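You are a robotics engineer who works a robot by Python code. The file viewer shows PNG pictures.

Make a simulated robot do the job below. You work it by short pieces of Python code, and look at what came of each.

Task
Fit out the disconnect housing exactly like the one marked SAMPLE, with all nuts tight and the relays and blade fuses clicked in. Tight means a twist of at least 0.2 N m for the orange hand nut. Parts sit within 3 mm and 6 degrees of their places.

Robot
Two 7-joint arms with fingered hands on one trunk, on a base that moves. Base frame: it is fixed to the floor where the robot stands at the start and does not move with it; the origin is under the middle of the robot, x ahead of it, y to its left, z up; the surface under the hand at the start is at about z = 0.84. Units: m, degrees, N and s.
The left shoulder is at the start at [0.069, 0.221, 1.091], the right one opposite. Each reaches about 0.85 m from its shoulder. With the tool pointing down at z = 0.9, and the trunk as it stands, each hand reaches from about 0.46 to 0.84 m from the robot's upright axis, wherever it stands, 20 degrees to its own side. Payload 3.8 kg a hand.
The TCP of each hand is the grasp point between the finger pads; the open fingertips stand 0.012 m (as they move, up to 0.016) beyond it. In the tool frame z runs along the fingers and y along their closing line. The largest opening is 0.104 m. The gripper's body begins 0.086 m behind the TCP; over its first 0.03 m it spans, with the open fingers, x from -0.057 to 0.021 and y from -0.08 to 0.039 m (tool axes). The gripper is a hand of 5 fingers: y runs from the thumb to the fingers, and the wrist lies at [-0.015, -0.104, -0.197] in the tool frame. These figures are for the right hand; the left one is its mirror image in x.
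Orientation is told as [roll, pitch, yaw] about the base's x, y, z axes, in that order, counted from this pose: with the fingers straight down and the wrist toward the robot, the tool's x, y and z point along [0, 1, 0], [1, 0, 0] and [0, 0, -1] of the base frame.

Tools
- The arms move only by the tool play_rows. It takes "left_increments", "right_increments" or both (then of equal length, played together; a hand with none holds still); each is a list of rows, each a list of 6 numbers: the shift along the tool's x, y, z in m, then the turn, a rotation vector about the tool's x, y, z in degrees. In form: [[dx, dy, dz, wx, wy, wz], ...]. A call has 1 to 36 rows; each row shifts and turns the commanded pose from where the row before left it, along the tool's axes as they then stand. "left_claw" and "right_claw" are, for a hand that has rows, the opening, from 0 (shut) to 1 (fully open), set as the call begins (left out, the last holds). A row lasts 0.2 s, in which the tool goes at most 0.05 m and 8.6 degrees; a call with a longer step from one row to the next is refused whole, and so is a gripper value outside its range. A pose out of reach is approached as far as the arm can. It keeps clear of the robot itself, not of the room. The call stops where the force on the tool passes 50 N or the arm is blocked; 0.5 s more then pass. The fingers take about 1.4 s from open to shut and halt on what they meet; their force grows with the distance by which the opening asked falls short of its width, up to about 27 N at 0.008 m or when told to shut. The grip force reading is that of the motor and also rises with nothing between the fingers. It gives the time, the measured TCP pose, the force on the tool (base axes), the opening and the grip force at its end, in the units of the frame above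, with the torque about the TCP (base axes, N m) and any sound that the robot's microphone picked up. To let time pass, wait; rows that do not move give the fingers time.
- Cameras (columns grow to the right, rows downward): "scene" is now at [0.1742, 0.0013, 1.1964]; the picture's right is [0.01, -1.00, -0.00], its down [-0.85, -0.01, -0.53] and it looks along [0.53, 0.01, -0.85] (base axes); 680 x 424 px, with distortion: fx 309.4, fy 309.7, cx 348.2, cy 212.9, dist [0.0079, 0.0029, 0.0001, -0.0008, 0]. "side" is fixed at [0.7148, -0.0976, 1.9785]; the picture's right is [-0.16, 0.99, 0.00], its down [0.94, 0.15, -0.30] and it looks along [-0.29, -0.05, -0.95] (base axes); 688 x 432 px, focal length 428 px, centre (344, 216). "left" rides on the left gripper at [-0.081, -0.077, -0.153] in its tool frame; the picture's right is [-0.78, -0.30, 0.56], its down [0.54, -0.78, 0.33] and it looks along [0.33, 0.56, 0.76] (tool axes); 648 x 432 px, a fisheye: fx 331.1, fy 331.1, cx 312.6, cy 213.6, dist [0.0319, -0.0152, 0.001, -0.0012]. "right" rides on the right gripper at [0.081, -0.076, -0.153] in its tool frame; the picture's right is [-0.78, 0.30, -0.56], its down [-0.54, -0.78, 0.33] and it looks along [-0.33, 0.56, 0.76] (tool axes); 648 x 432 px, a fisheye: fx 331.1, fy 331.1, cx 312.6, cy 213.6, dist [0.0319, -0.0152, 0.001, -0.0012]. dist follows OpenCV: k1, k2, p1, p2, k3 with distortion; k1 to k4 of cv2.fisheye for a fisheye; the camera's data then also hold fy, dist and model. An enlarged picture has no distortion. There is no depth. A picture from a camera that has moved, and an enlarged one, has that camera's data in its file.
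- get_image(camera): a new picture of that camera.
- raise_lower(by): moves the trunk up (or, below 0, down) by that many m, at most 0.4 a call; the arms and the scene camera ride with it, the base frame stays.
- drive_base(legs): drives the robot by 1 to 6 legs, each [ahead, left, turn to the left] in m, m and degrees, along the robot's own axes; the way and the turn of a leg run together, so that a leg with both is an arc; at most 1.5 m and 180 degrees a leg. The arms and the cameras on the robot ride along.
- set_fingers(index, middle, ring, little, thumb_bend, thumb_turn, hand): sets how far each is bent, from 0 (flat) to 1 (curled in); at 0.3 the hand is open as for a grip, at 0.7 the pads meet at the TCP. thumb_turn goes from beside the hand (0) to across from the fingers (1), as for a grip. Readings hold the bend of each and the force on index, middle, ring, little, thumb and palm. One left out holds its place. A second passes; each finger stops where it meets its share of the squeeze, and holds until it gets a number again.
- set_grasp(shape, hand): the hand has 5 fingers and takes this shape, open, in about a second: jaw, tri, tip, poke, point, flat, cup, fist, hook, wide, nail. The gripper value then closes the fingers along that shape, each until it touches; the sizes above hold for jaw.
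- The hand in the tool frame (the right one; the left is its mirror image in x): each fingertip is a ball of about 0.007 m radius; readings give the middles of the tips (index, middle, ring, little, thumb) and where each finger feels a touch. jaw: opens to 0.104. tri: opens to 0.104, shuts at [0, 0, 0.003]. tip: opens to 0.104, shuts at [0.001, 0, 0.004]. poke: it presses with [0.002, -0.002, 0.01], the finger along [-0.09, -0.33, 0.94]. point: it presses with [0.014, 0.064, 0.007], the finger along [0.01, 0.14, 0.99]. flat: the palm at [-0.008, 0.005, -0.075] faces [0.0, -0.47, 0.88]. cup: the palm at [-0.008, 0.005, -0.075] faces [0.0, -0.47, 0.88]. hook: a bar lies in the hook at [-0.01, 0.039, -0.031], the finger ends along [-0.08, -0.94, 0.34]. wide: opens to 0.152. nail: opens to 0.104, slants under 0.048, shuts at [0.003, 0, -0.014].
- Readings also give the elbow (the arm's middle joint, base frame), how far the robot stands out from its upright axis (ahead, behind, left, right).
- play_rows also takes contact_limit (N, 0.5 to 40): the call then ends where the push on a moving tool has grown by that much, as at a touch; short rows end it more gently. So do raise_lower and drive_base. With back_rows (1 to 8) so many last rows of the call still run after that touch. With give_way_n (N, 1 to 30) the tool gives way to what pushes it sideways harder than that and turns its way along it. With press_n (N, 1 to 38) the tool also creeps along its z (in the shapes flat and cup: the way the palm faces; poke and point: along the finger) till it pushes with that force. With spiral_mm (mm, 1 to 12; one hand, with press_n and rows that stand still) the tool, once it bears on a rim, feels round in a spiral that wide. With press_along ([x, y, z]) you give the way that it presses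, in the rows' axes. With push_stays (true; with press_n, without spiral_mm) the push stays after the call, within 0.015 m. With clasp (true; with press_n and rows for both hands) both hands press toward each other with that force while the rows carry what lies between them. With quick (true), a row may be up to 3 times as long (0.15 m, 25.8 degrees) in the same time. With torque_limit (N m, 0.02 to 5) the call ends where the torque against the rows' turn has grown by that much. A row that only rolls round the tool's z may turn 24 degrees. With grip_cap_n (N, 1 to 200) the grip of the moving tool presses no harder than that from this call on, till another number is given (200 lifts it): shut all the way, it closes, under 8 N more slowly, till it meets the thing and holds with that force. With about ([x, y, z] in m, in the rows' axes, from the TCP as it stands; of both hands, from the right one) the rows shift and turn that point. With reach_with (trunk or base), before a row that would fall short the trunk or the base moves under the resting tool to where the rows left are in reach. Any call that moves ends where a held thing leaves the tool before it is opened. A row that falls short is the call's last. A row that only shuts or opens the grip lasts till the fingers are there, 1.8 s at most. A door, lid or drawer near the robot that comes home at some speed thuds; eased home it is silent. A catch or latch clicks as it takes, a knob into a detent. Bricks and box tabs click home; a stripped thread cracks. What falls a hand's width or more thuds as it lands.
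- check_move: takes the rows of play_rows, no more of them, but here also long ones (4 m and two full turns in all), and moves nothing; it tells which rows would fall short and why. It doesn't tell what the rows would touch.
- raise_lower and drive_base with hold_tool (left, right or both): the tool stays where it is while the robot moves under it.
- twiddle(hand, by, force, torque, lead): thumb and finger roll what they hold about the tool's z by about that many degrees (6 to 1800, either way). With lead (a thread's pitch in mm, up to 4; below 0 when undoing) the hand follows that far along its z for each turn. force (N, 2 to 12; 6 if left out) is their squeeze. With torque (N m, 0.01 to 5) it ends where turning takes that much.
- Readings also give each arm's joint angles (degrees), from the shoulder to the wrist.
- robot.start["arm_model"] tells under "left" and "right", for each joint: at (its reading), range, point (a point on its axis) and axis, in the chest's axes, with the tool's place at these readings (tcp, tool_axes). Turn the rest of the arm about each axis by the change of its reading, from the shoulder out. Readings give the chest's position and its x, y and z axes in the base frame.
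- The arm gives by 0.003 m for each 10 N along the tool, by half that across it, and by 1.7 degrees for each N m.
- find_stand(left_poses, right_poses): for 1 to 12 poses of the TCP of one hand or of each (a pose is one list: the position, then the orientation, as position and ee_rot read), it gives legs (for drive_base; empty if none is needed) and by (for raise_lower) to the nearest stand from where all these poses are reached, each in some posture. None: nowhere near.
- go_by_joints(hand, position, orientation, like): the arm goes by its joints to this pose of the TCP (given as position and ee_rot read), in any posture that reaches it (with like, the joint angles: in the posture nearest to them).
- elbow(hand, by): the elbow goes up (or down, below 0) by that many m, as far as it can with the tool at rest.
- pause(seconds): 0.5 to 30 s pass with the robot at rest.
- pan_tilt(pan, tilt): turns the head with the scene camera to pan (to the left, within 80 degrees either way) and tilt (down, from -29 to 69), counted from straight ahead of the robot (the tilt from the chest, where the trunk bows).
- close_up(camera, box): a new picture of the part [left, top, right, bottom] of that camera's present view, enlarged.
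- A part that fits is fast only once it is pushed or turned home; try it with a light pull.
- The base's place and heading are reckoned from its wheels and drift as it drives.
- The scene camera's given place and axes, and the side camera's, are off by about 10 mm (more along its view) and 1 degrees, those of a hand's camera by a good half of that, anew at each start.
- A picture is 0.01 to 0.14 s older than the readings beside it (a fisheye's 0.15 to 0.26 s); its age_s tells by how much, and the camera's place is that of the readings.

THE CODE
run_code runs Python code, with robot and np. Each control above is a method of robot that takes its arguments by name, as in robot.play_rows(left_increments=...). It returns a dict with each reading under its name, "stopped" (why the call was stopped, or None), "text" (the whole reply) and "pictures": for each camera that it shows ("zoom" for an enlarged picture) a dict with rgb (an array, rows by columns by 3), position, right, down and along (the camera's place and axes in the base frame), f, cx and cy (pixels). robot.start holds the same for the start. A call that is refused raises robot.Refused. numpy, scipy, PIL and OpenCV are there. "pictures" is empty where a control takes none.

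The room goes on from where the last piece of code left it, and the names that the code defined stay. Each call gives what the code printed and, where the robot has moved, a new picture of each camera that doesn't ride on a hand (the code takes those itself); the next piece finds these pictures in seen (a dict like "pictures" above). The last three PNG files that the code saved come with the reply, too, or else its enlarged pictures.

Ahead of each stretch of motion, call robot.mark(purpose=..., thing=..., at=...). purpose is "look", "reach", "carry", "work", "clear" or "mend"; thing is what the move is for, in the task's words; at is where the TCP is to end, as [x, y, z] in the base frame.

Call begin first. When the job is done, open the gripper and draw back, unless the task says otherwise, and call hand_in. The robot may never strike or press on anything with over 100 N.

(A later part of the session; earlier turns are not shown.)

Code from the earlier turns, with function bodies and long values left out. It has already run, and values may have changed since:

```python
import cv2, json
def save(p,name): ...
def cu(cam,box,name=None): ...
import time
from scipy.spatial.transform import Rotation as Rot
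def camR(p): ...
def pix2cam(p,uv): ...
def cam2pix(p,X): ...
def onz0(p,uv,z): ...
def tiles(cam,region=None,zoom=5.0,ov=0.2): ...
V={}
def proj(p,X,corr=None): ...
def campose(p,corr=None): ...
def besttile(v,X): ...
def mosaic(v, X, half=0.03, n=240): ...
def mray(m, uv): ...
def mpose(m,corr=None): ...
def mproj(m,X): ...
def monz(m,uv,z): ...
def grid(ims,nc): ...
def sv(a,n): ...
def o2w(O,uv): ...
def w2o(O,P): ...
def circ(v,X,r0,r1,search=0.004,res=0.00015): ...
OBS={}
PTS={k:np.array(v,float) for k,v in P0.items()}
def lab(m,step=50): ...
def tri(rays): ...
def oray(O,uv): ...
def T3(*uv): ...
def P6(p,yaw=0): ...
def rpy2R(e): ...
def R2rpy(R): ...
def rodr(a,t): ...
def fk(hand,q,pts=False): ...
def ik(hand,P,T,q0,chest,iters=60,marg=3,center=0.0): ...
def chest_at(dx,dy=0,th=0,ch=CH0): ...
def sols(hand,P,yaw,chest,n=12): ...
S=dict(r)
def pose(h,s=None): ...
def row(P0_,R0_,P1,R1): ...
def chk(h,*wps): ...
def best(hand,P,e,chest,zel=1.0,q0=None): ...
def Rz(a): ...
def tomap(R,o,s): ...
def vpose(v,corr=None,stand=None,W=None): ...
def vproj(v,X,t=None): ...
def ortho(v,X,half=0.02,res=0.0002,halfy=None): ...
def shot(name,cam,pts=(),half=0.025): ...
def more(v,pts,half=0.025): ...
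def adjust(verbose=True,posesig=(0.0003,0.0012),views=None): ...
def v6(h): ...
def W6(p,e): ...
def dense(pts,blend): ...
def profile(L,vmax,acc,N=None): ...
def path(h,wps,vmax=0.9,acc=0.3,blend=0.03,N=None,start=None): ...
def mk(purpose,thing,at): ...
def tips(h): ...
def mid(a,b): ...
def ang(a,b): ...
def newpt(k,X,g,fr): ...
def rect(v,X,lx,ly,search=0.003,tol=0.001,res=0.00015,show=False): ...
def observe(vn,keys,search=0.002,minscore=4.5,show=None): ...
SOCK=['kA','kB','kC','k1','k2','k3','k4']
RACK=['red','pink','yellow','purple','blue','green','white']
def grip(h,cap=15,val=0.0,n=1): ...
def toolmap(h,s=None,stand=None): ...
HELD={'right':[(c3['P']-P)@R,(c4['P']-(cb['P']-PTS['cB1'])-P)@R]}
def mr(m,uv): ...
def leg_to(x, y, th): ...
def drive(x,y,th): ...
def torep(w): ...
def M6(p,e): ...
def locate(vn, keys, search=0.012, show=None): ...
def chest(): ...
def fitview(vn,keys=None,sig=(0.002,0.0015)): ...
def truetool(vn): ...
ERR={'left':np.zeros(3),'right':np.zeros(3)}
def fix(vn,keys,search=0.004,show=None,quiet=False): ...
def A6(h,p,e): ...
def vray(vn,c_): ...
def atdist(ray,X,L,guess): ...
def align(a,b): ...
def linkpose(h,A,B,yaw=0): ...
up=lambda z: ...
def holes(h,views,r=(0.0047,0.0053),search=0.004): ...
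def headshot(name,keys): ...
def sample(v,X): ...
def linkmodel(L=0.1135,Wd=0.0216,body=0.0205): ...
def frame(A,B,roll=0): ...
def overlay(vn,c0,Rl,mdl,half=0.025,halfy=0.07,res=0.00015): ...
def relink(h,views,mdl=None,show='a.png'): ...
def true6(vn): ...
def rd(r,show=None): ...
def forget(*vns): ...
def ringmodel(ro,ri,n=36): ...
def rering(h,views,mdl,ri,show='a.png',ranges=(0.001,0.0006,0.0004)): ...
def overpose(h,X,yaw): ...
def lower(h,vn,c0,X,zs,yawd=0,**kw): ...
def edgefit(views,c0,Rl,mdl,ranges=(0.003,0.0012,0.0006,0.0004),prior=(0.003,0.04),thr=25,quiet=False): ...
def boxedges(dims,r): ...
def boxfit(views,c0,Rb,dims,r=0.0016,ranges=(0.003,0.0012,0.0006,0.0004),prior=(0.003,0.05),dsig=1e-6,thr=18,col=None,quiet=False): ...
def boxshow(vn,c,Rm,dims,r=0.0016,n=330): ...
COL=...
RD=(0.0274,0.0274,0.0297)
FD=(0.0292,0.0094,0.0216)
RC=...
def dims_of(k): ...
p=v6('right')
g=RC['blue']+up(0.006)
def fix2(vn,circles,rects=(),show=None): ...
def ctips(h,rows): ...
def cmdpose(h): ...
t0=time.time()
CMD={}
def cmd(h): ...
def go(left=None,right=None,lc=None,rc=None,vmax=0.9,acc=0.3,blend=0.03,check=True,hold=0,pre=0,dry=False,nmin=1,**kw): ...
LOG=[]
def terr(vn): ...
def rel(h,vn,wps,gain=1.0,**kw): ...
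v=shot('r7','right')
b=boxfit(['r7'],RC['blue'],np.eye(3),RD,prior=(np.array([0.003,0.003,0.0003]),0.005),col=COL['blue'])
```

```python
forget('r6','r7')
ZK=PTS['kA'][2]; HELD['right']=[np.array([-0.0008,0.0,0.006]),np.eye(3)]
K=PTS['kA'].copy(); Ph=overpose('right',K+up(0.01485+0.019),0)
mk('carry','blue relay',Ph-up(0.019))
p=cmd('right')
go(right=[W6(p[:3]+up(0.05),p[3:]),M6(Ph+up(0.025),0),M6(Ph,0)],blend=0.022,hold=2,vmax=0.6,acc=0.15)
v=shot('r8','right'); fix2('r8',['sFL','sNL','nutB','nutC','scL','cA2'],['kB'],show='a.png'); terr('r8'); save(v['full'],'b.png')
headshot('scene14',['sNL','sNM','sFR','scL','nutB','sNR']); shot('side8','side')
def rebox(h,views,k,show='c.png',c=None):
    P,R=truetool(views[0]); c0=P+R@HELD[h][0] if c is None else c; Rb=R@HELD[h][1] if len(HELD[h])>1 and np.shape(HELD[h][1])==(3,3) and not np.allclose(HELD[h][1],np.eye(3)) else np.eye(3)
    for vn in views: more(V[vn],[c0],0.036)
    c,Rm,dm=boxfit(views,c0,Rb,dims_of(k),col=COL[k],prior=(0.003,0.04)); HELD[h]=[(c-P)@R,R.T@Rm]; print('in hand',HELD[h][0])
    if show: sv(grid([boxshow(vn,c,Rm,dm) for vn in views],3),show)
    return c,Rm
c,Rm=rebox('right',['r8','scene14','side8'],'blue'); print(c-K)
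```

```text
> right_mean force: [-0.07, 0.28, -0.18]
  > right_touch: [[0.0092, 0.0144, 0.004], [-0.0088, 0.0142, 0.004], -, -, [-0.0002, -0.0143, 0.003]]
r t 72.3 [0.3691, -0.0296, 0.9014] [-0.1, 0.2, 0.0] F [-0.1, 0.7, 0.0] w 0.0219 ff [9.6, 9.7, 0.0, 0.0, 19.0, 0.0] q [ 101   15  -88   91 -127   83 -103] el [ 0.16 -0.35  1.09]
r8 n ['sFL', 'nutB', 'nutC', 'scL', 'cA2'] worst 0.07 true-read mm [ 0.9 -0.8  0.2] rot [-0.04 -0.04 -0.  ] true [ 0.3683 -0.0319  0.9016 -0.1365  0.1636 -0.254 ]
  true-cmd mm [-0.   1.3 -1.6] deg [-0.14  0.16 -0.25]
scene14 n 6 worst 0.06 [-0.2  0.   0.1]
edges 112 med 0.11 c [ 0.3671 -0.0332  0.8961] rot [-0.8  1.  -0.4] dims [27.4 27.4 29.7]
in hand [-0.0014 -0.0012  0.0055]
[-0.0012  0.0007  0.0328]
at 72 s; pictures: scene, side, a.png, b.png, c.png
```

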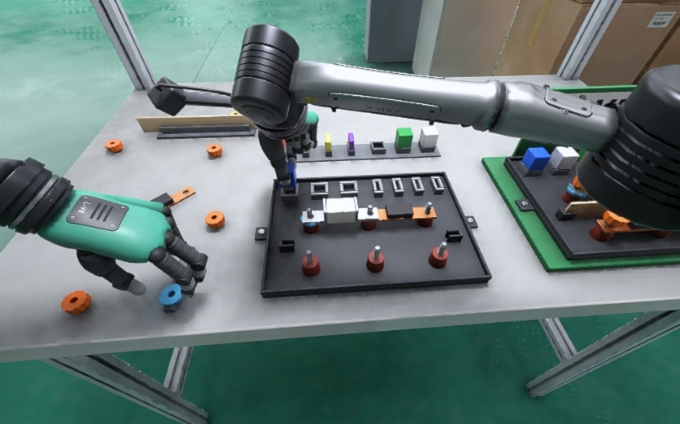

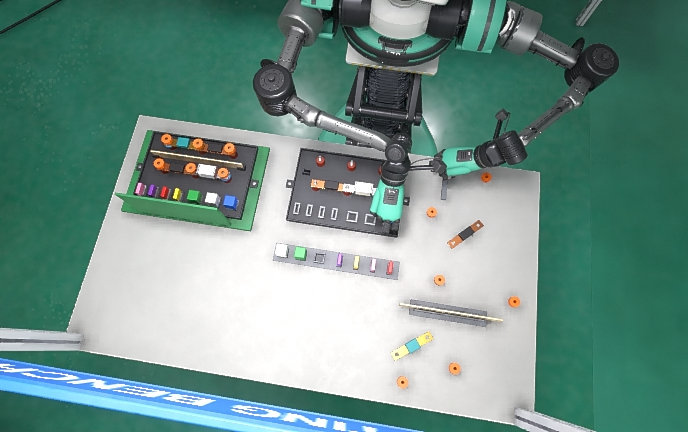

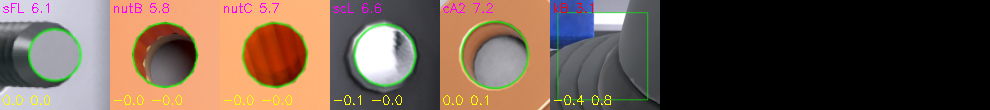

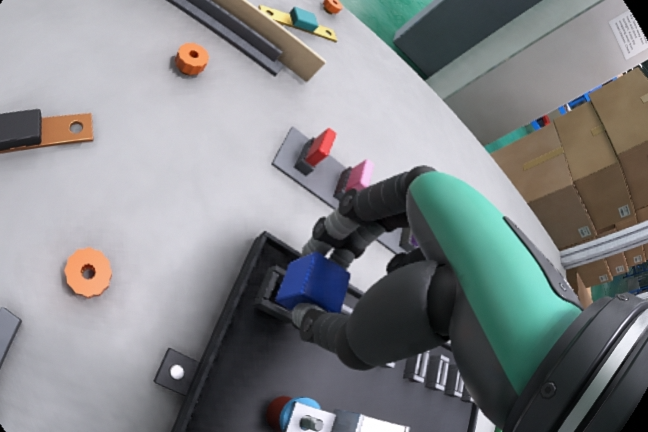

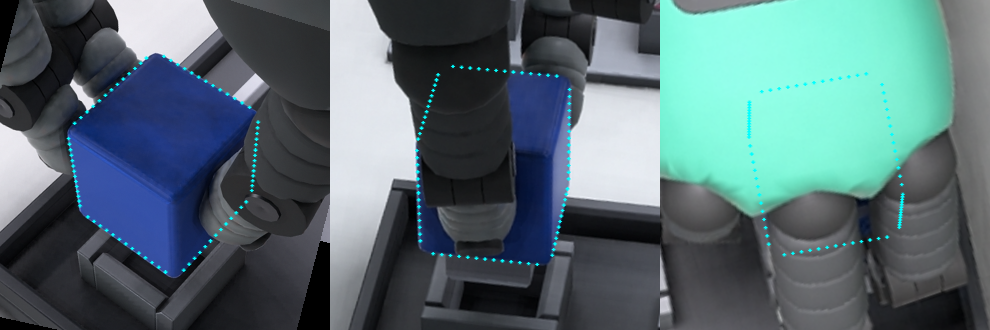

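```python
def boxpose(h,X,frac=0.7,vn=None):
    # tool pose that stands the held box upright and square with its centre at X
    P,R=truetool(vn); Rm=R@HELD[h][1]; dR=Rot.from_rotvec(-frac*Rot.from_matrix(Rm).as_rotvec()).as_matrix(); R2=dR@R
    return np.r_[X-R2@HELD[h][0],R2rpy(R2)]
ZF=ZK+0.01485
w1_=boxpose('right',np.r_[K[:2],ZF+0.0145],vn='r8'); w2_=w1_.copy(); w2_[2]-=0.0145+0.002; print(w1_)
r=rel('right','r8',[w1_,w2_],vmax=0.08,acc=0.05,blend=0.001,contact_limit=6)
v=shot('r9','right'); fix2('r9',['sFL','sNL','nutB','nutC','scL','cA2']); terr('r9')
headshot('scene15',['sNL','sNM','sFR','scL','nutB','sNR'])
c,Rm=rebox('right',['r9','scene15'],'blue'); print(c-K-up(0.01485))
```

```text
[ 0.3694 -0.0327  0.8982  0.3994 -0.5425  0.0445]
  true-cmd mm [-0.   1.3 -1.6] deg [-0.14  0.16 -0.25]
STOPPED: stopped in row 7 (right hand): the force on the tool changed by as much as was asked; the commanded pose now lies on the row's line, as far along as the tool got
  > right_touch: [[0.0089, 0.0141, 0.0031], [-0.0086, 0.0139, 0.0034], -, -, [0.0006, -0.0135, 0.0027]]
r t 74.3 [0.3723, -0.0316, 0.8891] [0.5, -0.6, 0.6] F [-2.8, 0.0, 0.6] w 0.0216 ff [9.4, 9.5, 0.1, 0.0, 20.7, 0.1] q [  99   16  -88   91 -129   81 -102] el [ 0.16 -0.36  1.08]
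r9 n ['sFL', 'nutB', 'nutC', 'scL', 'cA2'] worst 0.08 true-read mm [ 1.3 -0.1 -0.7] rot [-0.03 -0.06 -0.03] true [ 0.3719 -0.0332  0.8884  0.4697 -0.6594  0.3161]
  true-cmd mm [ 2.5  1.1 -1.2] deg [-0.05  0.04  0.01]
scene15 n 6 worst 0.06 [-0.1 -0.   0. ]
edges 111 med 0.10 c [ 0.3686 -0.0347  0.8834] rot [ 1.4  2.  -0. ] dims [27.4 27.4 29.7]
in hand [-0.0015 -0.0033  0.0049]
[ 0.0003 -0.0008  0.0053]
at 74 s; pictures: scene, side, c.png
```

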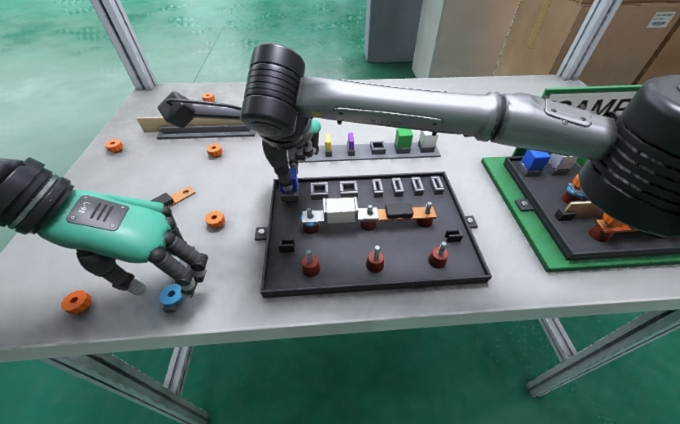

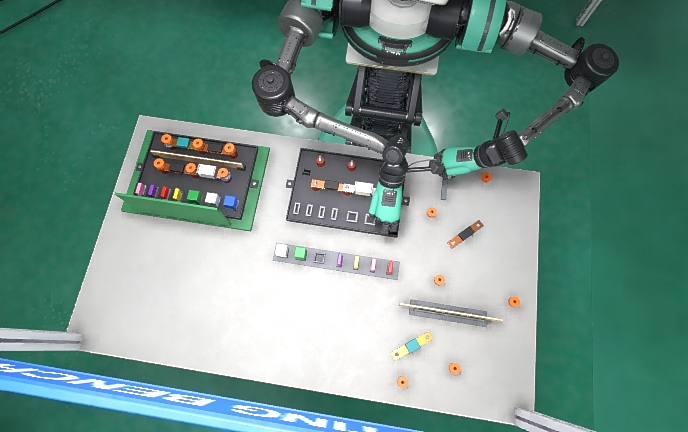

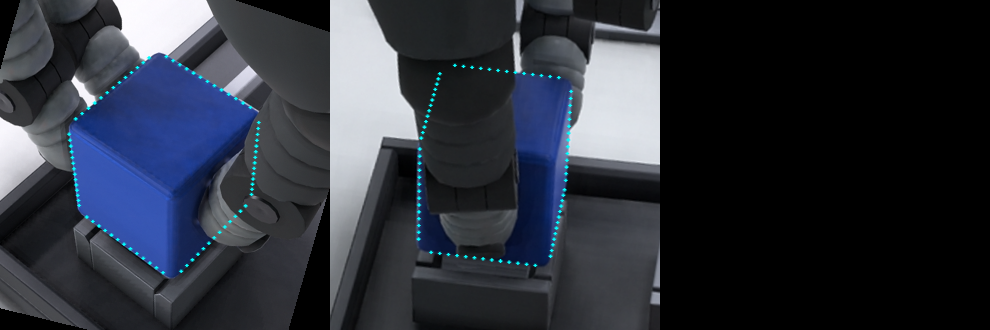

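```python
mk('work','blue relay',cmd('right')[:3]-up(0.005))
p=cmd('right'); a=p+[-0.0022,-0.0008,-0.001,0,0,0]; b=a-[0,0,0.013,0,0,0]
r=go(right=[a,b],vmax=0.05,acc=0.05,blend=0.0005,contact_limit=22)
v=shot('r10','right'); fix2('r10',['sFL','sNL','nutB','nutC','scL','cA2']); terr('r10')
headshot('scene16',['sNL','sNM','sFR','scL','nutB','sNR'])
c,Rm=rebox('right',['r10','scene16'],'blue'); print(c-K-up(0.01485))
```

```text
> right_touch: [[0.0092, 0.0137, 0.0029], [-0.0076, 0.0144, 0.004], -, -, [-0.0001, -0.0144, 0.0023]]
  > heard: snap
r t 76.1 [0.3702, -0.0313, 0.8834] [0.7, -1.2, 0.6] F [1.0, 2.8, 13.5] w 0.022 ff [10.9, 12.1, 0.0, 0.0, 21.5, 0.0] q [  99   16  -89   92 -130   81 -101] el [ 0.15 -0.36  1.08]
r10 n ['nutB', 'nutC', 'scL', 'cA2'] worst 0.06 true-read mm [ 0.1 -0.4  0.8] rot [-0.   -0.06 -0.08] true [ 0.3686 -0.0332  0.8842  0.696  -1.2578  0.267 ]
  true-cmd mm [1.4 1.9 8.6] deg [ 0.18 -0.56 -0.04]
scene16 n 6 worst 0.07 [-0.2 -0.1  0. ]
edges 105 med 0.10 c [ 0.368  -0.0343  0.8786] rot [ 0.5  0.8 -0. ] dims [27.4 27.4 29.7]
in hand [-0.0011 -0.0008  0.0056]
[-0.0003 -0.0003  0.0004]
at 76 s; pictures: scene, side, c.png
```

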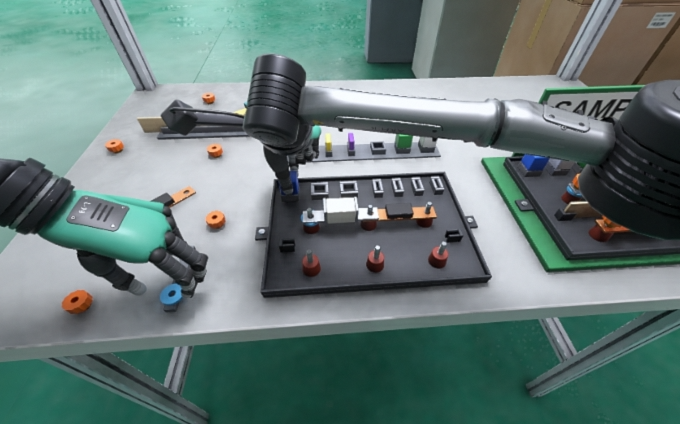

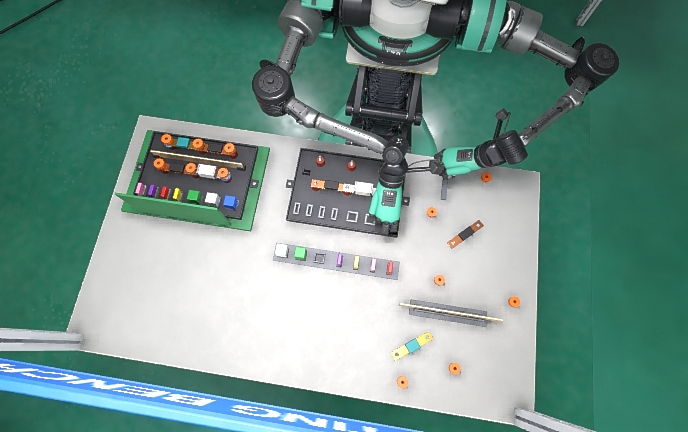

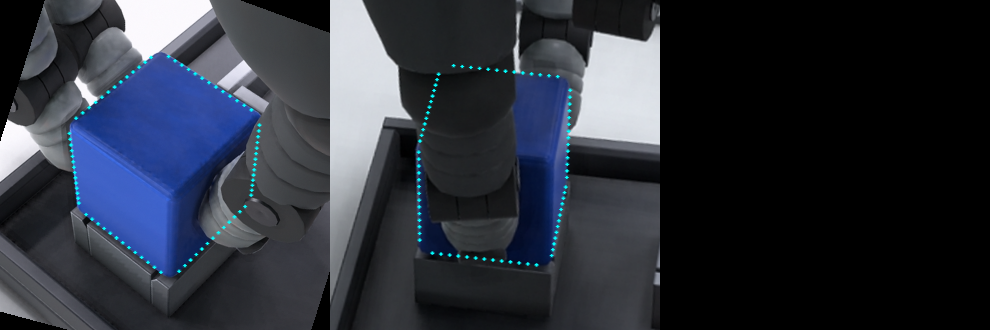

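```python
def pull(h,zseat,dz=0.003):
    p=cmd(h).copy(); z0=S[h+'_position'][2]; p[2]=zseat+dz
    r=go(**{h:[p]},vmax=0.1,acc=0.1,hold=2,check=False); print('pull: rose %.1f mm'%((S[h+'_position'][2]-z0)*1000),S[h+'_mean force']); return r
pull('right',0.8838)
headshot('scene17',['sNL','sNM','sFR','scL','nutB','sNR']); v=shot('r11','right'); fix2('r11',['nutB','nutC','scL','cA2'])
c,Rm=rebox('right',['r11','scene17'],'blue'); print(c-K-up(0.01485))
```

```text
> right_mean force: [1.22, 2.47, -3.87]
  > right_touch: [[0.0087, 0.0147, 0.0034], [-0.009, 0.0146, 0.0048], -, -, [-0.0003, -0.0138, 0.0036]]
r t 77.1 [0.3698, -0.0317, 0.8842] [0.3, -0.8, 0.7] F [1.5, 2.9, -3.4] w 0.0216 ff [10.1, 10.3, 0.0, 0.1, 18.8, 0.0] q [  99   16  -89   92 -129   81 -102] el [ 0.15 -0.36  1.08]
pull: rose 0.8 mm [1.22, 2.47, -3.87]
scene17 n 6 worst 0.05 [-0.2  0.1  0.1]
r11 n ['nutB', 'nutC', 'scL', 'cA2'] worst 0.04 true-read mm [ 0.8 -1.6  0.3] rot [-0.02 -0.02 -0.01] true [ 0.3688 -0.0348  0.8845  0.2786 -0.8247  0.4425]
edges 108 med 0.10 c [ 0.3682 -0.0344  0.8784] rot [1.  0.8 0.9] dims [27.4 27.4 29.7]
in hand [ 0.0004 -0.0007  0.0061]
[-0.0001 -0.0004  0.0002]
at 77 s; pictures: scene, side, c.png
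```

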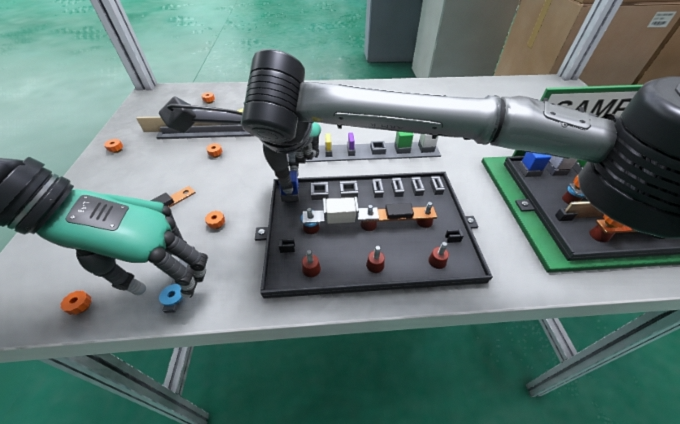

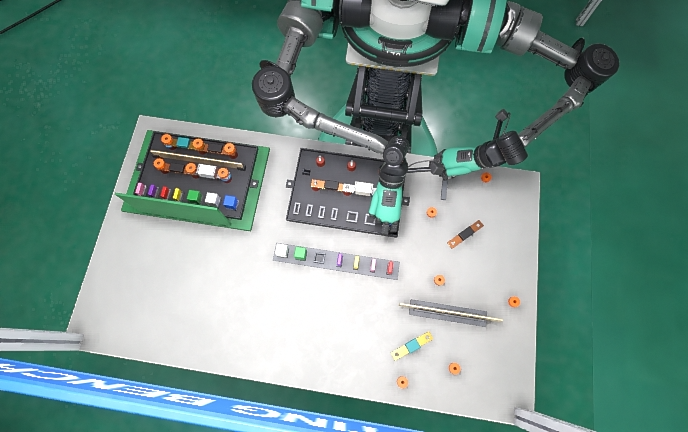

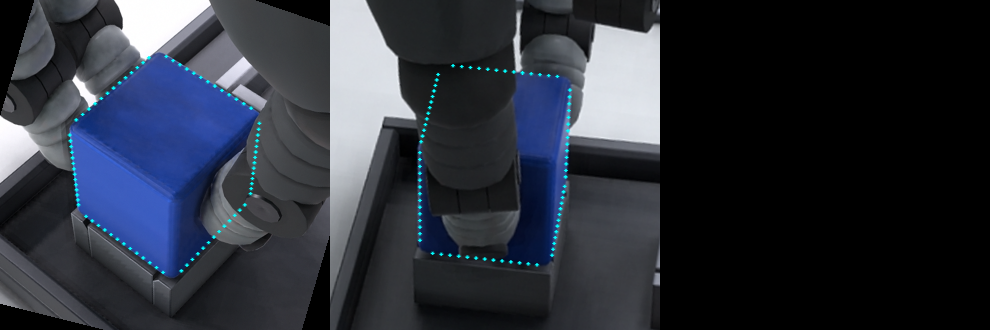

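```python
forget('r8','r9','r10','r11','scene14','scene15','scene16','scene17')
CNT=[20]
def nm(p): CNT[0]+=1; return p+str(CNT[0])
def tidy():
    keep={k[0] for k in OBS}
    for vn in list(V)[:-6]:
        if vn not in keep and not vn.endswith('0'): V[vn]['tiles']=[]
NAME=lambda k:k+(' relay' if k in RACK[4:] else ' blade fuse')
def fetch(k,prev,claw,gz,cap=20,rise=0.04,pre=2):
    h='right'; p=cmd(h); g=RC[k]+up(gz)
    if prev:
        mk('clear',NAME(prev),p[:3]+up(rise))
        go(right=[W6(p[:3]+up(0.028),p[3:])],rc=claw,pre=pre,acc=0.25)
    mk('reach',NAME(k),g)
    go(right=[W6(p[:3]+up(rise),p[3:])*0.5+M6(g+up(0.045),0)*0.5+[0,0,0.003,0,0,0],M6(g+up(0.045),0),M6(g+up(0.022),0)],blend=0.02,hold=2,acc=0.25,rc=claw)
    vn=nm('r'); v=shot(vn,h,[RC[k]],0.035); b=boxfit([vn],RC[k],np.eye(3),dims_of(k),prior=(np.array([0.003,0.003,0.0003]),0.005),col=COL[k]); sv(boxshow(vn,*b),'a.png')
    P,R=toolmap(h); off=(b[0]-P)[:2]; print('part minus tool, mm',(off*1000).round(1))
    if np.abs(off).max()>0.004: raise RuntimeError('part is off')
    w=cmd(h).copy(); w[2]=g[2]; w[:2]+=0.6*(off-[-0.0007,-0.0005])
    go(right=[w],vmax=0.2,acc=0.1,hold=1); grip(h,cap)
    HELD[h]=[np.array([-0.0008,-0.0008,gz-0.0003]),np.eye(3)]
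HC=['sFL','sNL','sFM','sNM','sFR','nutB','nutC','scL','scR','cA2']
def hover(k,sock,gap=0.019):
    h='right'; K=PTS[sock]; hh=dims_of(k)[2]/2; Ph=overpose(h,K+up(hh+gap),0)
    mk('carry',NAME(k),Ph-up(gap)); p=cmd(h)
    go(right=[W6(p[:3]+up(0.05),p[3:]),M6(Ph+up(0.028),0),M6(Ph,0)],blend=0.02,hold=2,vmax=0.6,acc=0.15)
    return look(k,sock)
def look(k,sock):
    vn=nm('r'); sn=nm('scene'); v=shot(vn,'right'); fix2(vn,HC); terr(vn); save(v['full'],'b.png')
    headshot(sn,['sNL','sNM','sFL','scL','nutB','sNR'])
    c,Rm=rebox('right',[vn,sn],k); print('centre - seat mm',((c-PTS[sock]-up(dims_of(k)[2]/2))*1000).round(1)); forget(vn,sn); tidy()
    return vn,c,Rm
fetch('white','blue',0.42,0.006)
vn,c,Rm=hover('white','kB')
```

```text
r t 80.4 [0.3696, -0.0336, 0.9142] [0.5, -0.6, 0.5] F [-0.2, 0.4, 0.3] w 0.0435 ff [0.1, 0.1, 0.0, 0.0, 0.0, 0.1] q [ 102   16  -87   92 -126   83 -103] el [ 0.15 -0.36  1.1 ]
  > right_mean force: [-0.02, -0.4, -0.02]
r t 83.1 [0.4962, -0.3016, 0.8999] [0.0, 0.0, 0.2] F [-0.1, -0.9, 0.0] w 0.0435 ff [0.0, 0.0, 0.0, 0.0, 0.1, 0.1] q [  98   41  -84   76 -116   63 -141] el [ 0.1  -0.48  1.08]
edges 80 med 0.13 c [ 0.4921 -0.3029  0.8732] rot [ 0.2  0.2 -0.1] dims [27.4 27.4 29.7]
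part minus tool, mm [-1.2  0.8]
r t 84.3 [0.496, -0.3004, 0.8776] [0.0, 0.0, 0.2] F [0.2, 0.4, 0.3] w 0.0435 ff [0.0, 0.0, 0.0, 0.1, 0.0, 0.0] q [  96   41  -85   76 -117   61 -140] el [ 0.1  -0.48  1.07]
  > right_mean force: [0.23, -0.21, 0.21]
  > right_touch: [[0.0095, 0.013, 0.0039], [-0.0096, 0.0141, 0.0042], -, -, [0.0, -0.0136, 0.0037]]
r t 85.6 [0.4959, -0.3003, 0.8775] [0.0, 0.0, 0.2] F [0.8, 0.4, -0.7] w 0.0233 ff [8.1, 7.5, 0.0, 0.0, 15.7, 0.1] q [  96   41  -85   76 -117   61 -140] el [ 0.1  -0.48  1.07]
[[0.0079, 0.0192, 0.0041], [-0.0092, 0.0178, 0.004], [0.0001, -0.019, 0.0032]] 19.6
  > right_mean force: [0.32, 0.16, -0.56]
  > right_touch: [[0.0095, 0.0126, 0.0041], [-0.0105, 0.0136, 0.0044], -, -, [-0.0006, -0.015, 0.0028]]
r t 89.2 [0.3704, -0.0814, 0.9027] [0.0, 0.0, 0.2] F [-0.3, -0.1, -0.3] w 0.0203 ff [9.2, 10.5, 0.1, 0.0, 19.5, 0.0] q [ 100   24  -87   98 -127   82 -105] el [ 0.15 -0.4   1.08]
r22 n ['sFL', 'nutB', 'nutC', 'scL', 'cA2'] worst 0.05 true-read mm [ 1.4 -0.9  1.4] rot [-0.03 -0.01 -0.  ] true [ 0.3699 -0.0838  0.9041 -0.0259 -0.0134 -0.0534]
  true-cmd mm [ 0.9 -0.8  1.2] deg [-0.03 -0.01 -0.05]
scene23 n 6 worst 0.07 [-0.1  0.1  0.1]
edges 111 med 0.12 c [ 0.3673 -0.0845  0.8985] rot [1.1 1.4 0.1] dims [27.4 27.4 29.7]
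in hand [-0.0007 -0.0026  0.0056]
centre - seat mm [-0.9 -0.7 20.3]
at 89 s; pictures: scene, side, a.png, b.png, c.png
```

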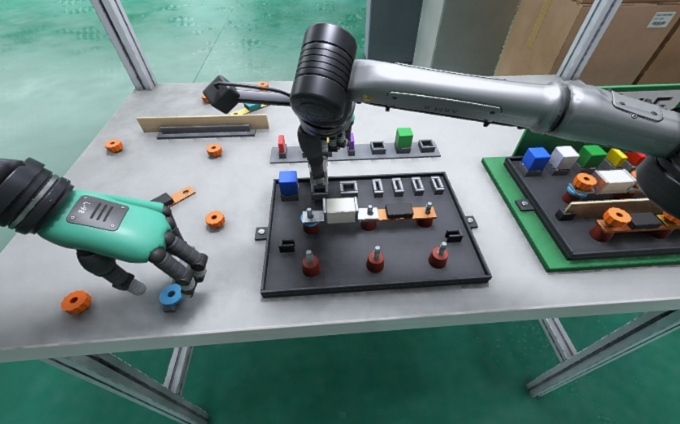

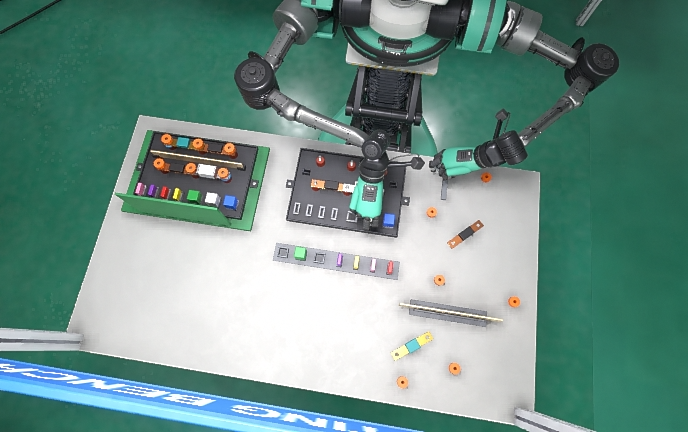

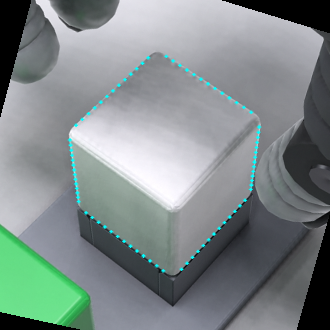

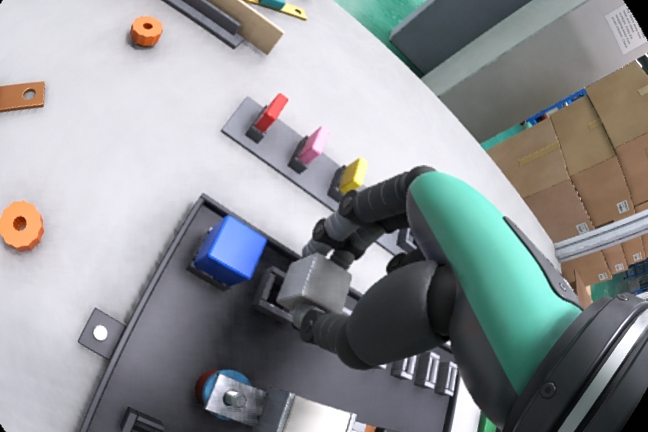

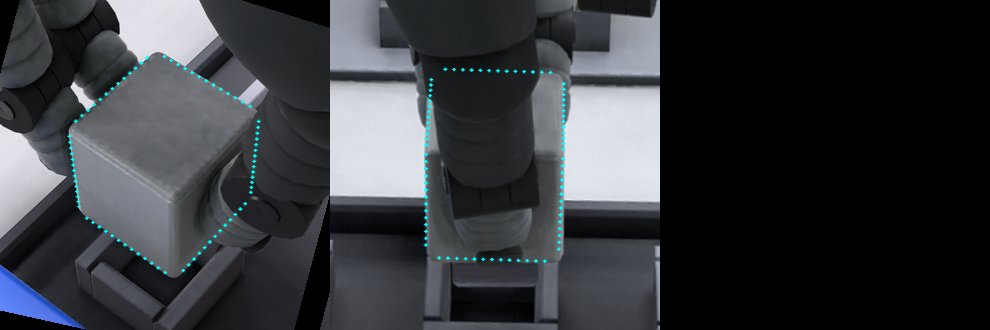

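```python
def insert(k,sock,c,dxy,catch=0.0053):
    h='right'; seat=PTS[sock][2]+dims_of(k)[2]/2; p=cmd(h).copy(); d=LOG[-1][1]; gap=c[2]-seat
    zs=p[2]+d[2]-gap   # true tool height when seated
    a=p+[dxy[0],dxy[1],-(gap-0.0150),0,0,0]; b=a.copy(); b[2]=zs-0.002
    r=go(right=[a,b],vmax=0.08,acc=0.05,blend=0.001,contact_limit=6)
    left=S[h+'_position'][2]+0.0004-zs; print('left to seat %.1f mm'%(left*1000))
    if left>catch+0.003: print('NOT IN'); return zs,False
    mk('work',NAME(k),[*p[:2],zs]); p=cmd(h).copy(); F=np.array(S[h+'_ft_force'][:2]); F=np.where(np.abs(F)>1.5,F,0)
    a=p+[F[0]*0.0004,F[1]*0.0004,-0.001,0,0,0]; b=a.copy(); b[2]=zs-0.009
    r=go(right=[a,b],vmax=0.05,acc=0.05,blend=0.0005,contact_limit=22,check=False)
    snap='snap' in r['text']; print('snap',snap,'left %.1f'%((S[h+'_position'][2]+0.0004-zs)*1000))
    if snap: pull(h,zs)
    return zs,snap
zs,ok=insert('white','kB',c,(0.0007,0.0002))
vn,c,Rm=look('white','kB')
```

```text
STOPPED: stopped in row 7 (right hand): the force on the tool changed by as much as was asked; the commanded pose now lies on the row's line, as far along as the tool got
  > right_touch: [[0.0088, 0.0124, 0.0039], [-0.0095, 0.0132, 0.0034], -, -, [-0.0007, -0.0147, 0.0028]]
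r t 91.2 [0.372, -0.0803, 0.8882] [0.0, 0.0, 0.2] F [-0.6, 0.4, 0.8] w 0.0203 ff [9.3, 9.8, 0.0, 0.0, 19.4, 0.1] q [  99   24  -88   97 -128   81 -104] el [ 0.14 -0.4   1.08]
left to seat 4.8 mm
  > right_touch: [[0.008, 0.0126, 0.0044], [-0.0088, 0.0132, 0.0034], -, -, [-0.0005, -0.0158, 0.003]]
  > heard: snap
r t 92.7 [0.3718, -0.0814, 0.8831] [0.2, -0.3, 0.2] F [-1.0, -0.3, 13.4] w 0.0211 ff [10.8, 10.6, 0.0, 0.0, 22.5, 0.0] q [  98   24  -89   97 -129   80 -104] el [ 0.14 -0.4   1.08]
snap True left -0.3
  > right_mean force: [-0.6, 1.83, -6.3]
  > right_touch: [[0.0077, 0.0131, 0.004], [-0.009, 0.013, 0.0046], -, -, [-0.0001, -0.015, 0.0033]]
r t 93.8 [0.3714, -0.082, 0.8839] [0.0, 0.2, 0.3] F [-1.3, 1.9, -6.4] w 0.0206 ff [9.7, 8.6, 0.1, 0.0, 19.0, 0.0] q [  99   24  -88   98 -128   80 -104] el [ 0.14 -0.4   1.08]
pull: rose 0.8 mm [-0.6, 1.83, -6.3]
r24 n ['sFL', 'nutB', 'nutC', 'scL', 'cA2'] worst 0.07 true-read mm [ 0.5 -0.5  0.5] rot [-0.06  0.06  0.01] true [ 0.37   -0.084   0.8844 -0.0595  0.2559  0.0591]
  true-cmd mm [ 0.9 -1.5 -2.4] deg [-0.06  0.18  0.05]
scene25 n 6 worst 0.07 [-0.1  0.1  0.1]
edges 108 med 0.11 c [ 0.368  -0.0838  0.8786] rot [1.6 0.9 0.7] dims [27.4 27.4 29.7]
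in hand [ 0.0002 -0.002   0.0058]
centre - seat mm [-0.3  0.   0.5]
at 94 s; pictures: scene, side, b.png, c.png
```

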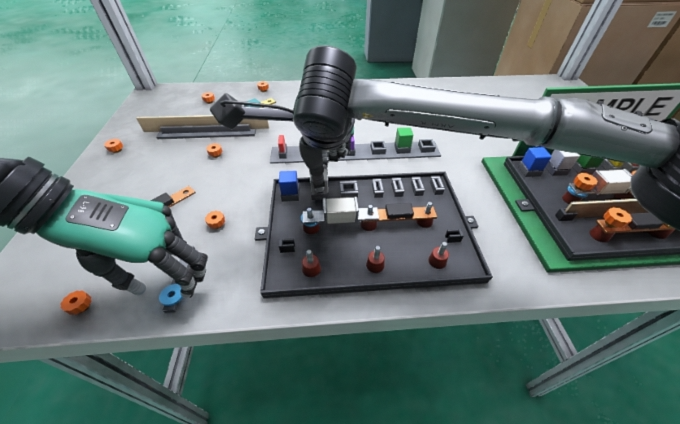

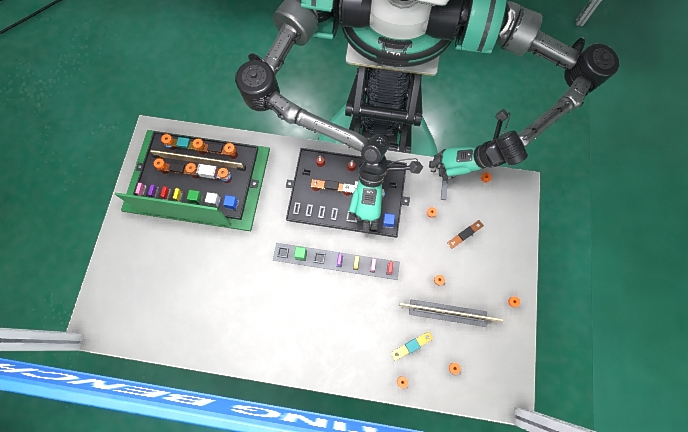

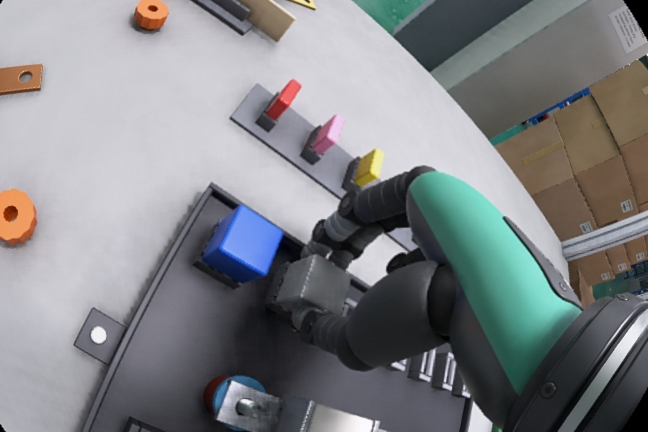

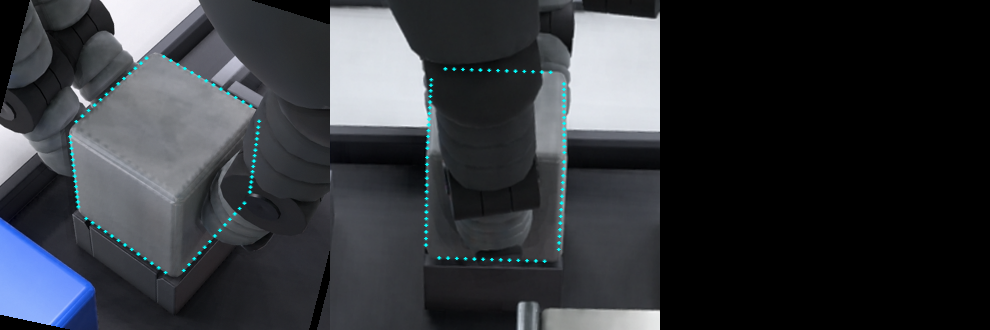

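```python
pull.__defaults__=(0.002,)
fetch('green','white',0.42,0.006)
vn,c,Rm=hover('green','kC')
```

```text
r t 97.0 [0.3716, -0.0801, 0.9141] [0.0, 0.1, 0.2] F [0.5, 0.0, 0.1] w 0.0429 ff [0.0, 0.0, 0.0, 0.0, 0.1, 0.0] q [ 101   24  -86   97 -125   82 -106] el [ 0.14 -0.4   1.1 ]
  > right_mean force: [-0.06, -0.02, -0.69]
r t 99.3 [0.4964, -0.2519, 0.8979] [0.0, 0.1, 0.2] F [0.5, 0.2, 0.3] w 0.0429 ff [0.0, 0.0, 0.0, 0.0, 0.0, 0.1] q [  99   35  -84   76 -118   65 -135] el [ 0.12 -0.45  1.08]
edges 78 med 0.00 c [ 0.4919 -0.2543  0.8725] rot [0.1 0.2 0.1] dims [27.4 27.4 29.7]
part minus tool, mm [-1.9 -0.3]
r t 100.9 [0.495, -0.2526, 0.877] [0.0, 0.1, 0.2] F [0.5, 0.0, 0.2] w 0.0429 ff [0.1, 0.0, 0.0, 0.0, 0.0, 0.0] q [  97   36  -85   76 -120   63 -134] el [ 0.12 -0.46  1.07]
  > right_mean force: [1.0, 0.13, 0.08]
  > right_touch: [[0.0095, 0.0132, 0.0042], [-0.0095, 0.0127, 0.0042], -, -, [0.0002, -0.0149, 0.0037]]
r t 102.6 [0.4962, -0.2518, 0.8773] [0.1, -0.1, 0.3] F [2.0, -0.2, 0.6] w 0.0216 ff [9.4, 9.8, 0.1, 0.1, 17.5, 0.0] q [  97   36  -85   76 -120   63 -134] el [ 0.12 -0.46  1.07]
[[0.0086, 0.0177, 0.0041], [-0.0105, 0.0186, 0.0041], [-0.0002, -0.0197, 0.0037]] 20.0
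  > right_mean force: [0.3, 0.36, -0.28]
  > right_touch: [[0.0088, 0.0132, 0.004], [-0.009, 0.0136, 0.0045], -, -, [0.0, -0.0143, 0.0025]]
r t 105.7 [0.3706, -0.1322, 0.9018] [0.1, 0.0, 0.2] F [0.3, -0.3, -0.2] w 0.0208 ff [9.0, 9.9, 0.0, 0.0, 19.0, 0.0] q [ 100   33  -87  103 -126   80 -108] el [ 0.13 -0.45  1.08]
r27 n ['sFL', 'sFM', 'scL'] worst 0.02 true-read mm [ 1.  -0.3  0.4] rot [ 0.01 -0.01 -0.02] true [ 0.3695 -0.134   0.9022  0.1064 -0.0114 -0.0667]
  true-cmd mm [ 0.5 -1.1 -0.6] deg [ 0.11 -0.01 -0.07]
scene28 n 6 worst 0.06 [-0.1  0.   0.1]
edges 103 med 0.07 c [ 0.3681 -0.1336  0.8973] rot [ 0.  -0.  -0.9] dims [27.4 27.4 29.7]
in hand [ 0.0005 -0.0014  0.0049]
centre - seat mm [-0.1  0.2 19.1]
at 106 s; pictures: scene, side, a.png, b.png, c.png
```

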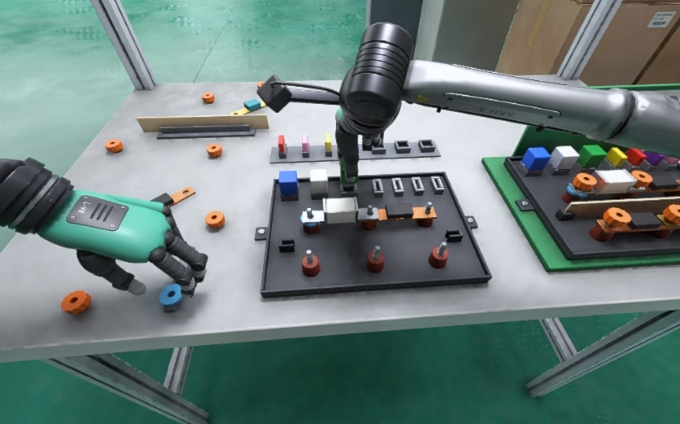

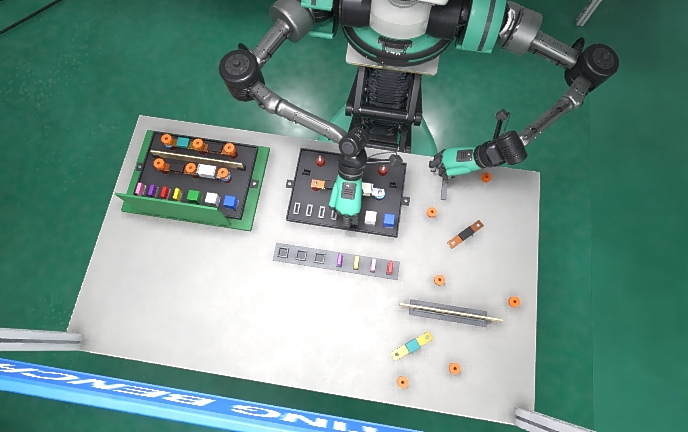

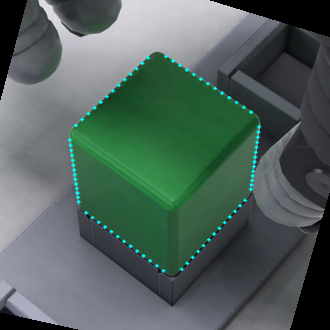

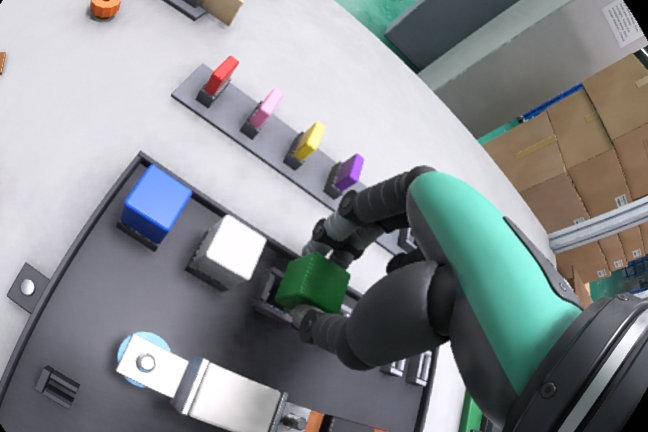

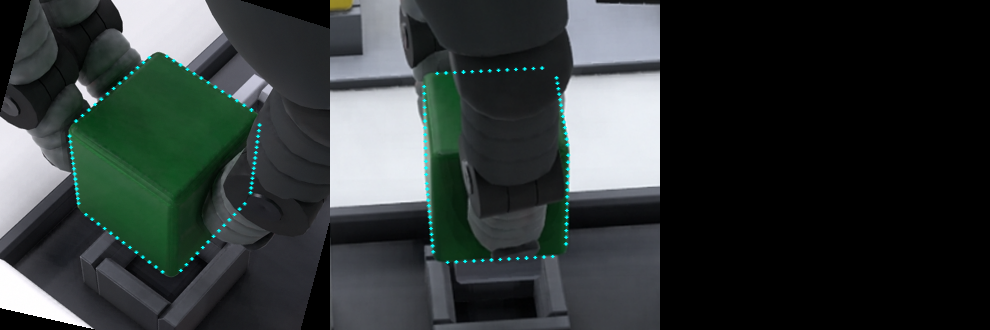

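```python
zs,ok=insert('green','kC',c,(0.0,0.0))
vn,c,Rm=look('green','kC')
```

```text
STOPPED: stopped in row 7 (right hand): the force on the tool changed by as much as was asked; the commanded pose now lies on the row's line, as far along as the tool got
  > right_touch: [[0.008, 0.0129, 0.0039], [-0.0084, 0.0132, 0.0045], -, -, [0.0001, -0.0148, 0.0033]]
r t 107.6 [0.3711, -0.1311, 0.8875] [0.1, 0.0, 0.2] F [-0.1, 0.4, -1.2] w 0.0203 ff [8.7, 10.2, 0.1, 0.0, 19.4, 0.1] q [  99   33  -88  103 -128   79 -107] el [ 0.13 -0.44  1.08]
left to seat 4.8 mm
  > right_touch: [[0.0075, 0.0131, 0.0036], [-0.0077, 0.013, 0.0042], -, -, [-0.0004, -0.0156, 0.0029]]
  > heard: snap
r t 109.2 [0.3718, -0.1321, 0.8818] [0.1, -0.5, 0.0] F [0.8, -3.5, 13.6] w 0.0209 ff [10.1, 11.4, 0.0, 0.1, 21.3, 0.0] q [  98   33  -88  103 -129   78 -107] el [ 0.13 -0.45  1.08]
snap True left -0.9
  > right_mean force: [-1.09, -2.63, -3.75]
  > right_touch: [[0.0083, 0.0126, 0.0039], [-0.0078, 0.0129, 0.0041], -, -, [-0.0001, -0.0147, 0.0028]]
r t 110.2 [0.3722, -0.1327, 0.8829] [0.0, 0.2, 0.4] F [-0.8, -1.9, -4.4] w 0.0209 ff [8.6, 9.8, 0.0, 0.0, 19.3, 0.0] q [  98   33  -88  103 -128   79 -107] el [ 0.12 -0.44  1.08]
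pull: rose 1.1 mm [-1.09, -2.63, -3.75]
r29 n ['sFL', 'sFM', 'scL'] worst 0.08 true-read mm [ 0.6 -1.2  0.7] rot [-0.06 -0.03 -0.06] true [ 0.3707 -0.1355  0.8836 -0.0597  0.1698  0.0862]
  true-cmd mm [ 1.8 -2.9 -1.5] deg [-0.06  0.1   0.11]
scene30 n 6 worst 0.06 [-0.1  0.1  0.2]
edges 97 med 0.09 c [ 0.3679 -0.1335  0.8783] rot [0.4 0.4 0.8] dims [27.4 27.4 29.7]
in hand [ 0.0019 -0.0028  0.0053]
centre - seat mm [-0.3  0.2  0.1]
at 110 s; pictures: scene, side, b.png, c.png
```

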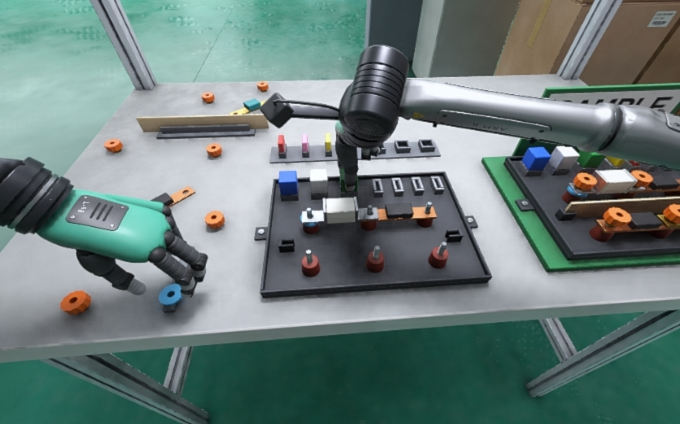

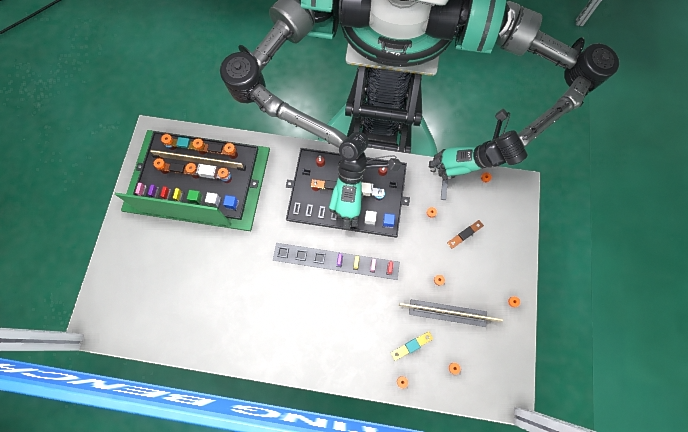

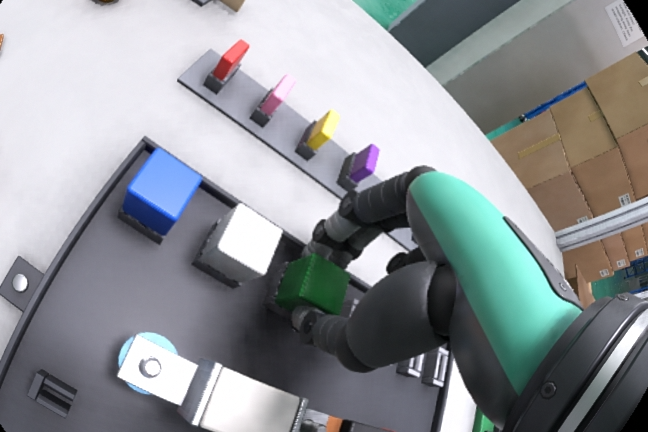

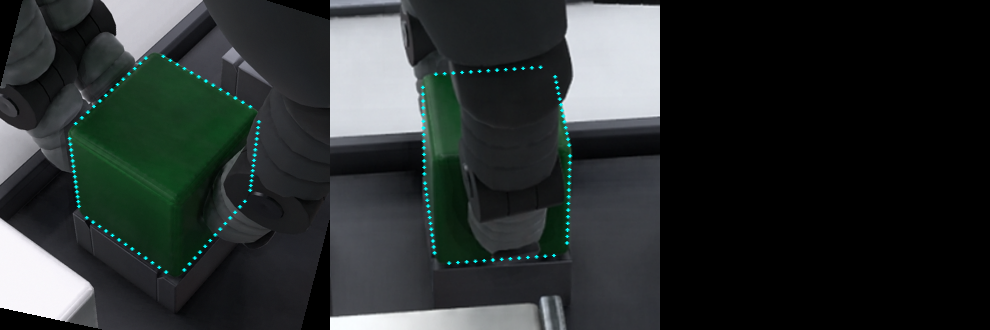

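```python
p=cmd('right'); g=RC['yellow']+up(0.006)
mk('clear','green relay',p[:3]+up(0.04))
go(right=[W6(p[:3]+up(0.04),p[3:]),M6(g+up(0.05),0)],rc=0.42,pre=2,acc=0.25,blend=0.015)
mk('reach','yellow blade fuse',g)
rd(robot.set_grasp(shape='tip',hand='right'),['right']); print(tips('right'))
go(right=[M6(g+up(0.020),0)],rc=0.40,vmax=0.15,acc=0.06,hold=2); print(tips('right'))
vn=nm('r'); v=shot(vn,'right',[RC['yellow']],0.035); b=boxfit([vn],RC['yellow'],np.eye(3),FD,prior=(np.array([0.003,0.003,0.0003]),0.005),col=COL['yellow']); sv(boxshow(vn,*b),'a.png'); save(v['full'],'b.png')
P,R=toolmap('right'); print('part minus tool, mm',((b[0]-P)*1000).round(1))
```

```text
r t 114.5 [0.4961, -0.1013, 0.9245] [0.1, 0.1, 0.4] F [0.2, 0.0, 0.3] w 0.0444 ff [0.0, 0.0, 0.1, 0.0, 0.0, 0.0] q [ 102   13  -85   63 -121   71 -127] el [ 0.16 -0.35  1.1 ]
r t 115.5 [0.496, -0.1014, 0.9246] [0.2, 0.0, 0.3] F [0.5, 1.1, -0.2] w 0.095 ff [0.0, 0.0, 0.0, 0.0, 0.1, 0.0] q [ 102   13  -85   63 -121   71 -127] el [ 0.16 -0.35  1.1 ]
[[ 0.      0.0534  0.0035]
 [-0.0092 -0.0032 -0.0442]
 [-0.0247 -0.0073 -0.0549]
 [-0.0362 -0.0079 -0.0626]
 [ 0.0002 -0.0589  0.0023]]
  > right_mean force: [-0.21, 0.26, 0.51]
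r t 118.4 [0.4942, -0.1012, 0.8949] [0.2, 0.0, 0.3] F [0.6, -0.5, 0.3] w 0.0425 ff [0.0, 0.1, 0.0, 0.0, 0.0, 0.0] q [ 100   14  -86   64 -123   69 -125] el [ 0.16 -0.35  1.08]
[[ 0.0003  0.0277  0.0038]
 [-0.0097 -0.0041 -0.0468]
 [-0.0247 -0.0073 -0.0549]
 [-0.0362 -0.0076 -0.0609]
 [-0.0002 -0.0286  0.0034]]
edges 54 med 0.10 c [ 0.4915 -0.1037  0.8689] rot [0.5 0.1 0.3] dims [29.2  9.4 21.6]
part minus tool, mm [ -0.6  -0.4 -26. ]
at 118 s; pictures: scene, side, a.png, b.png
```

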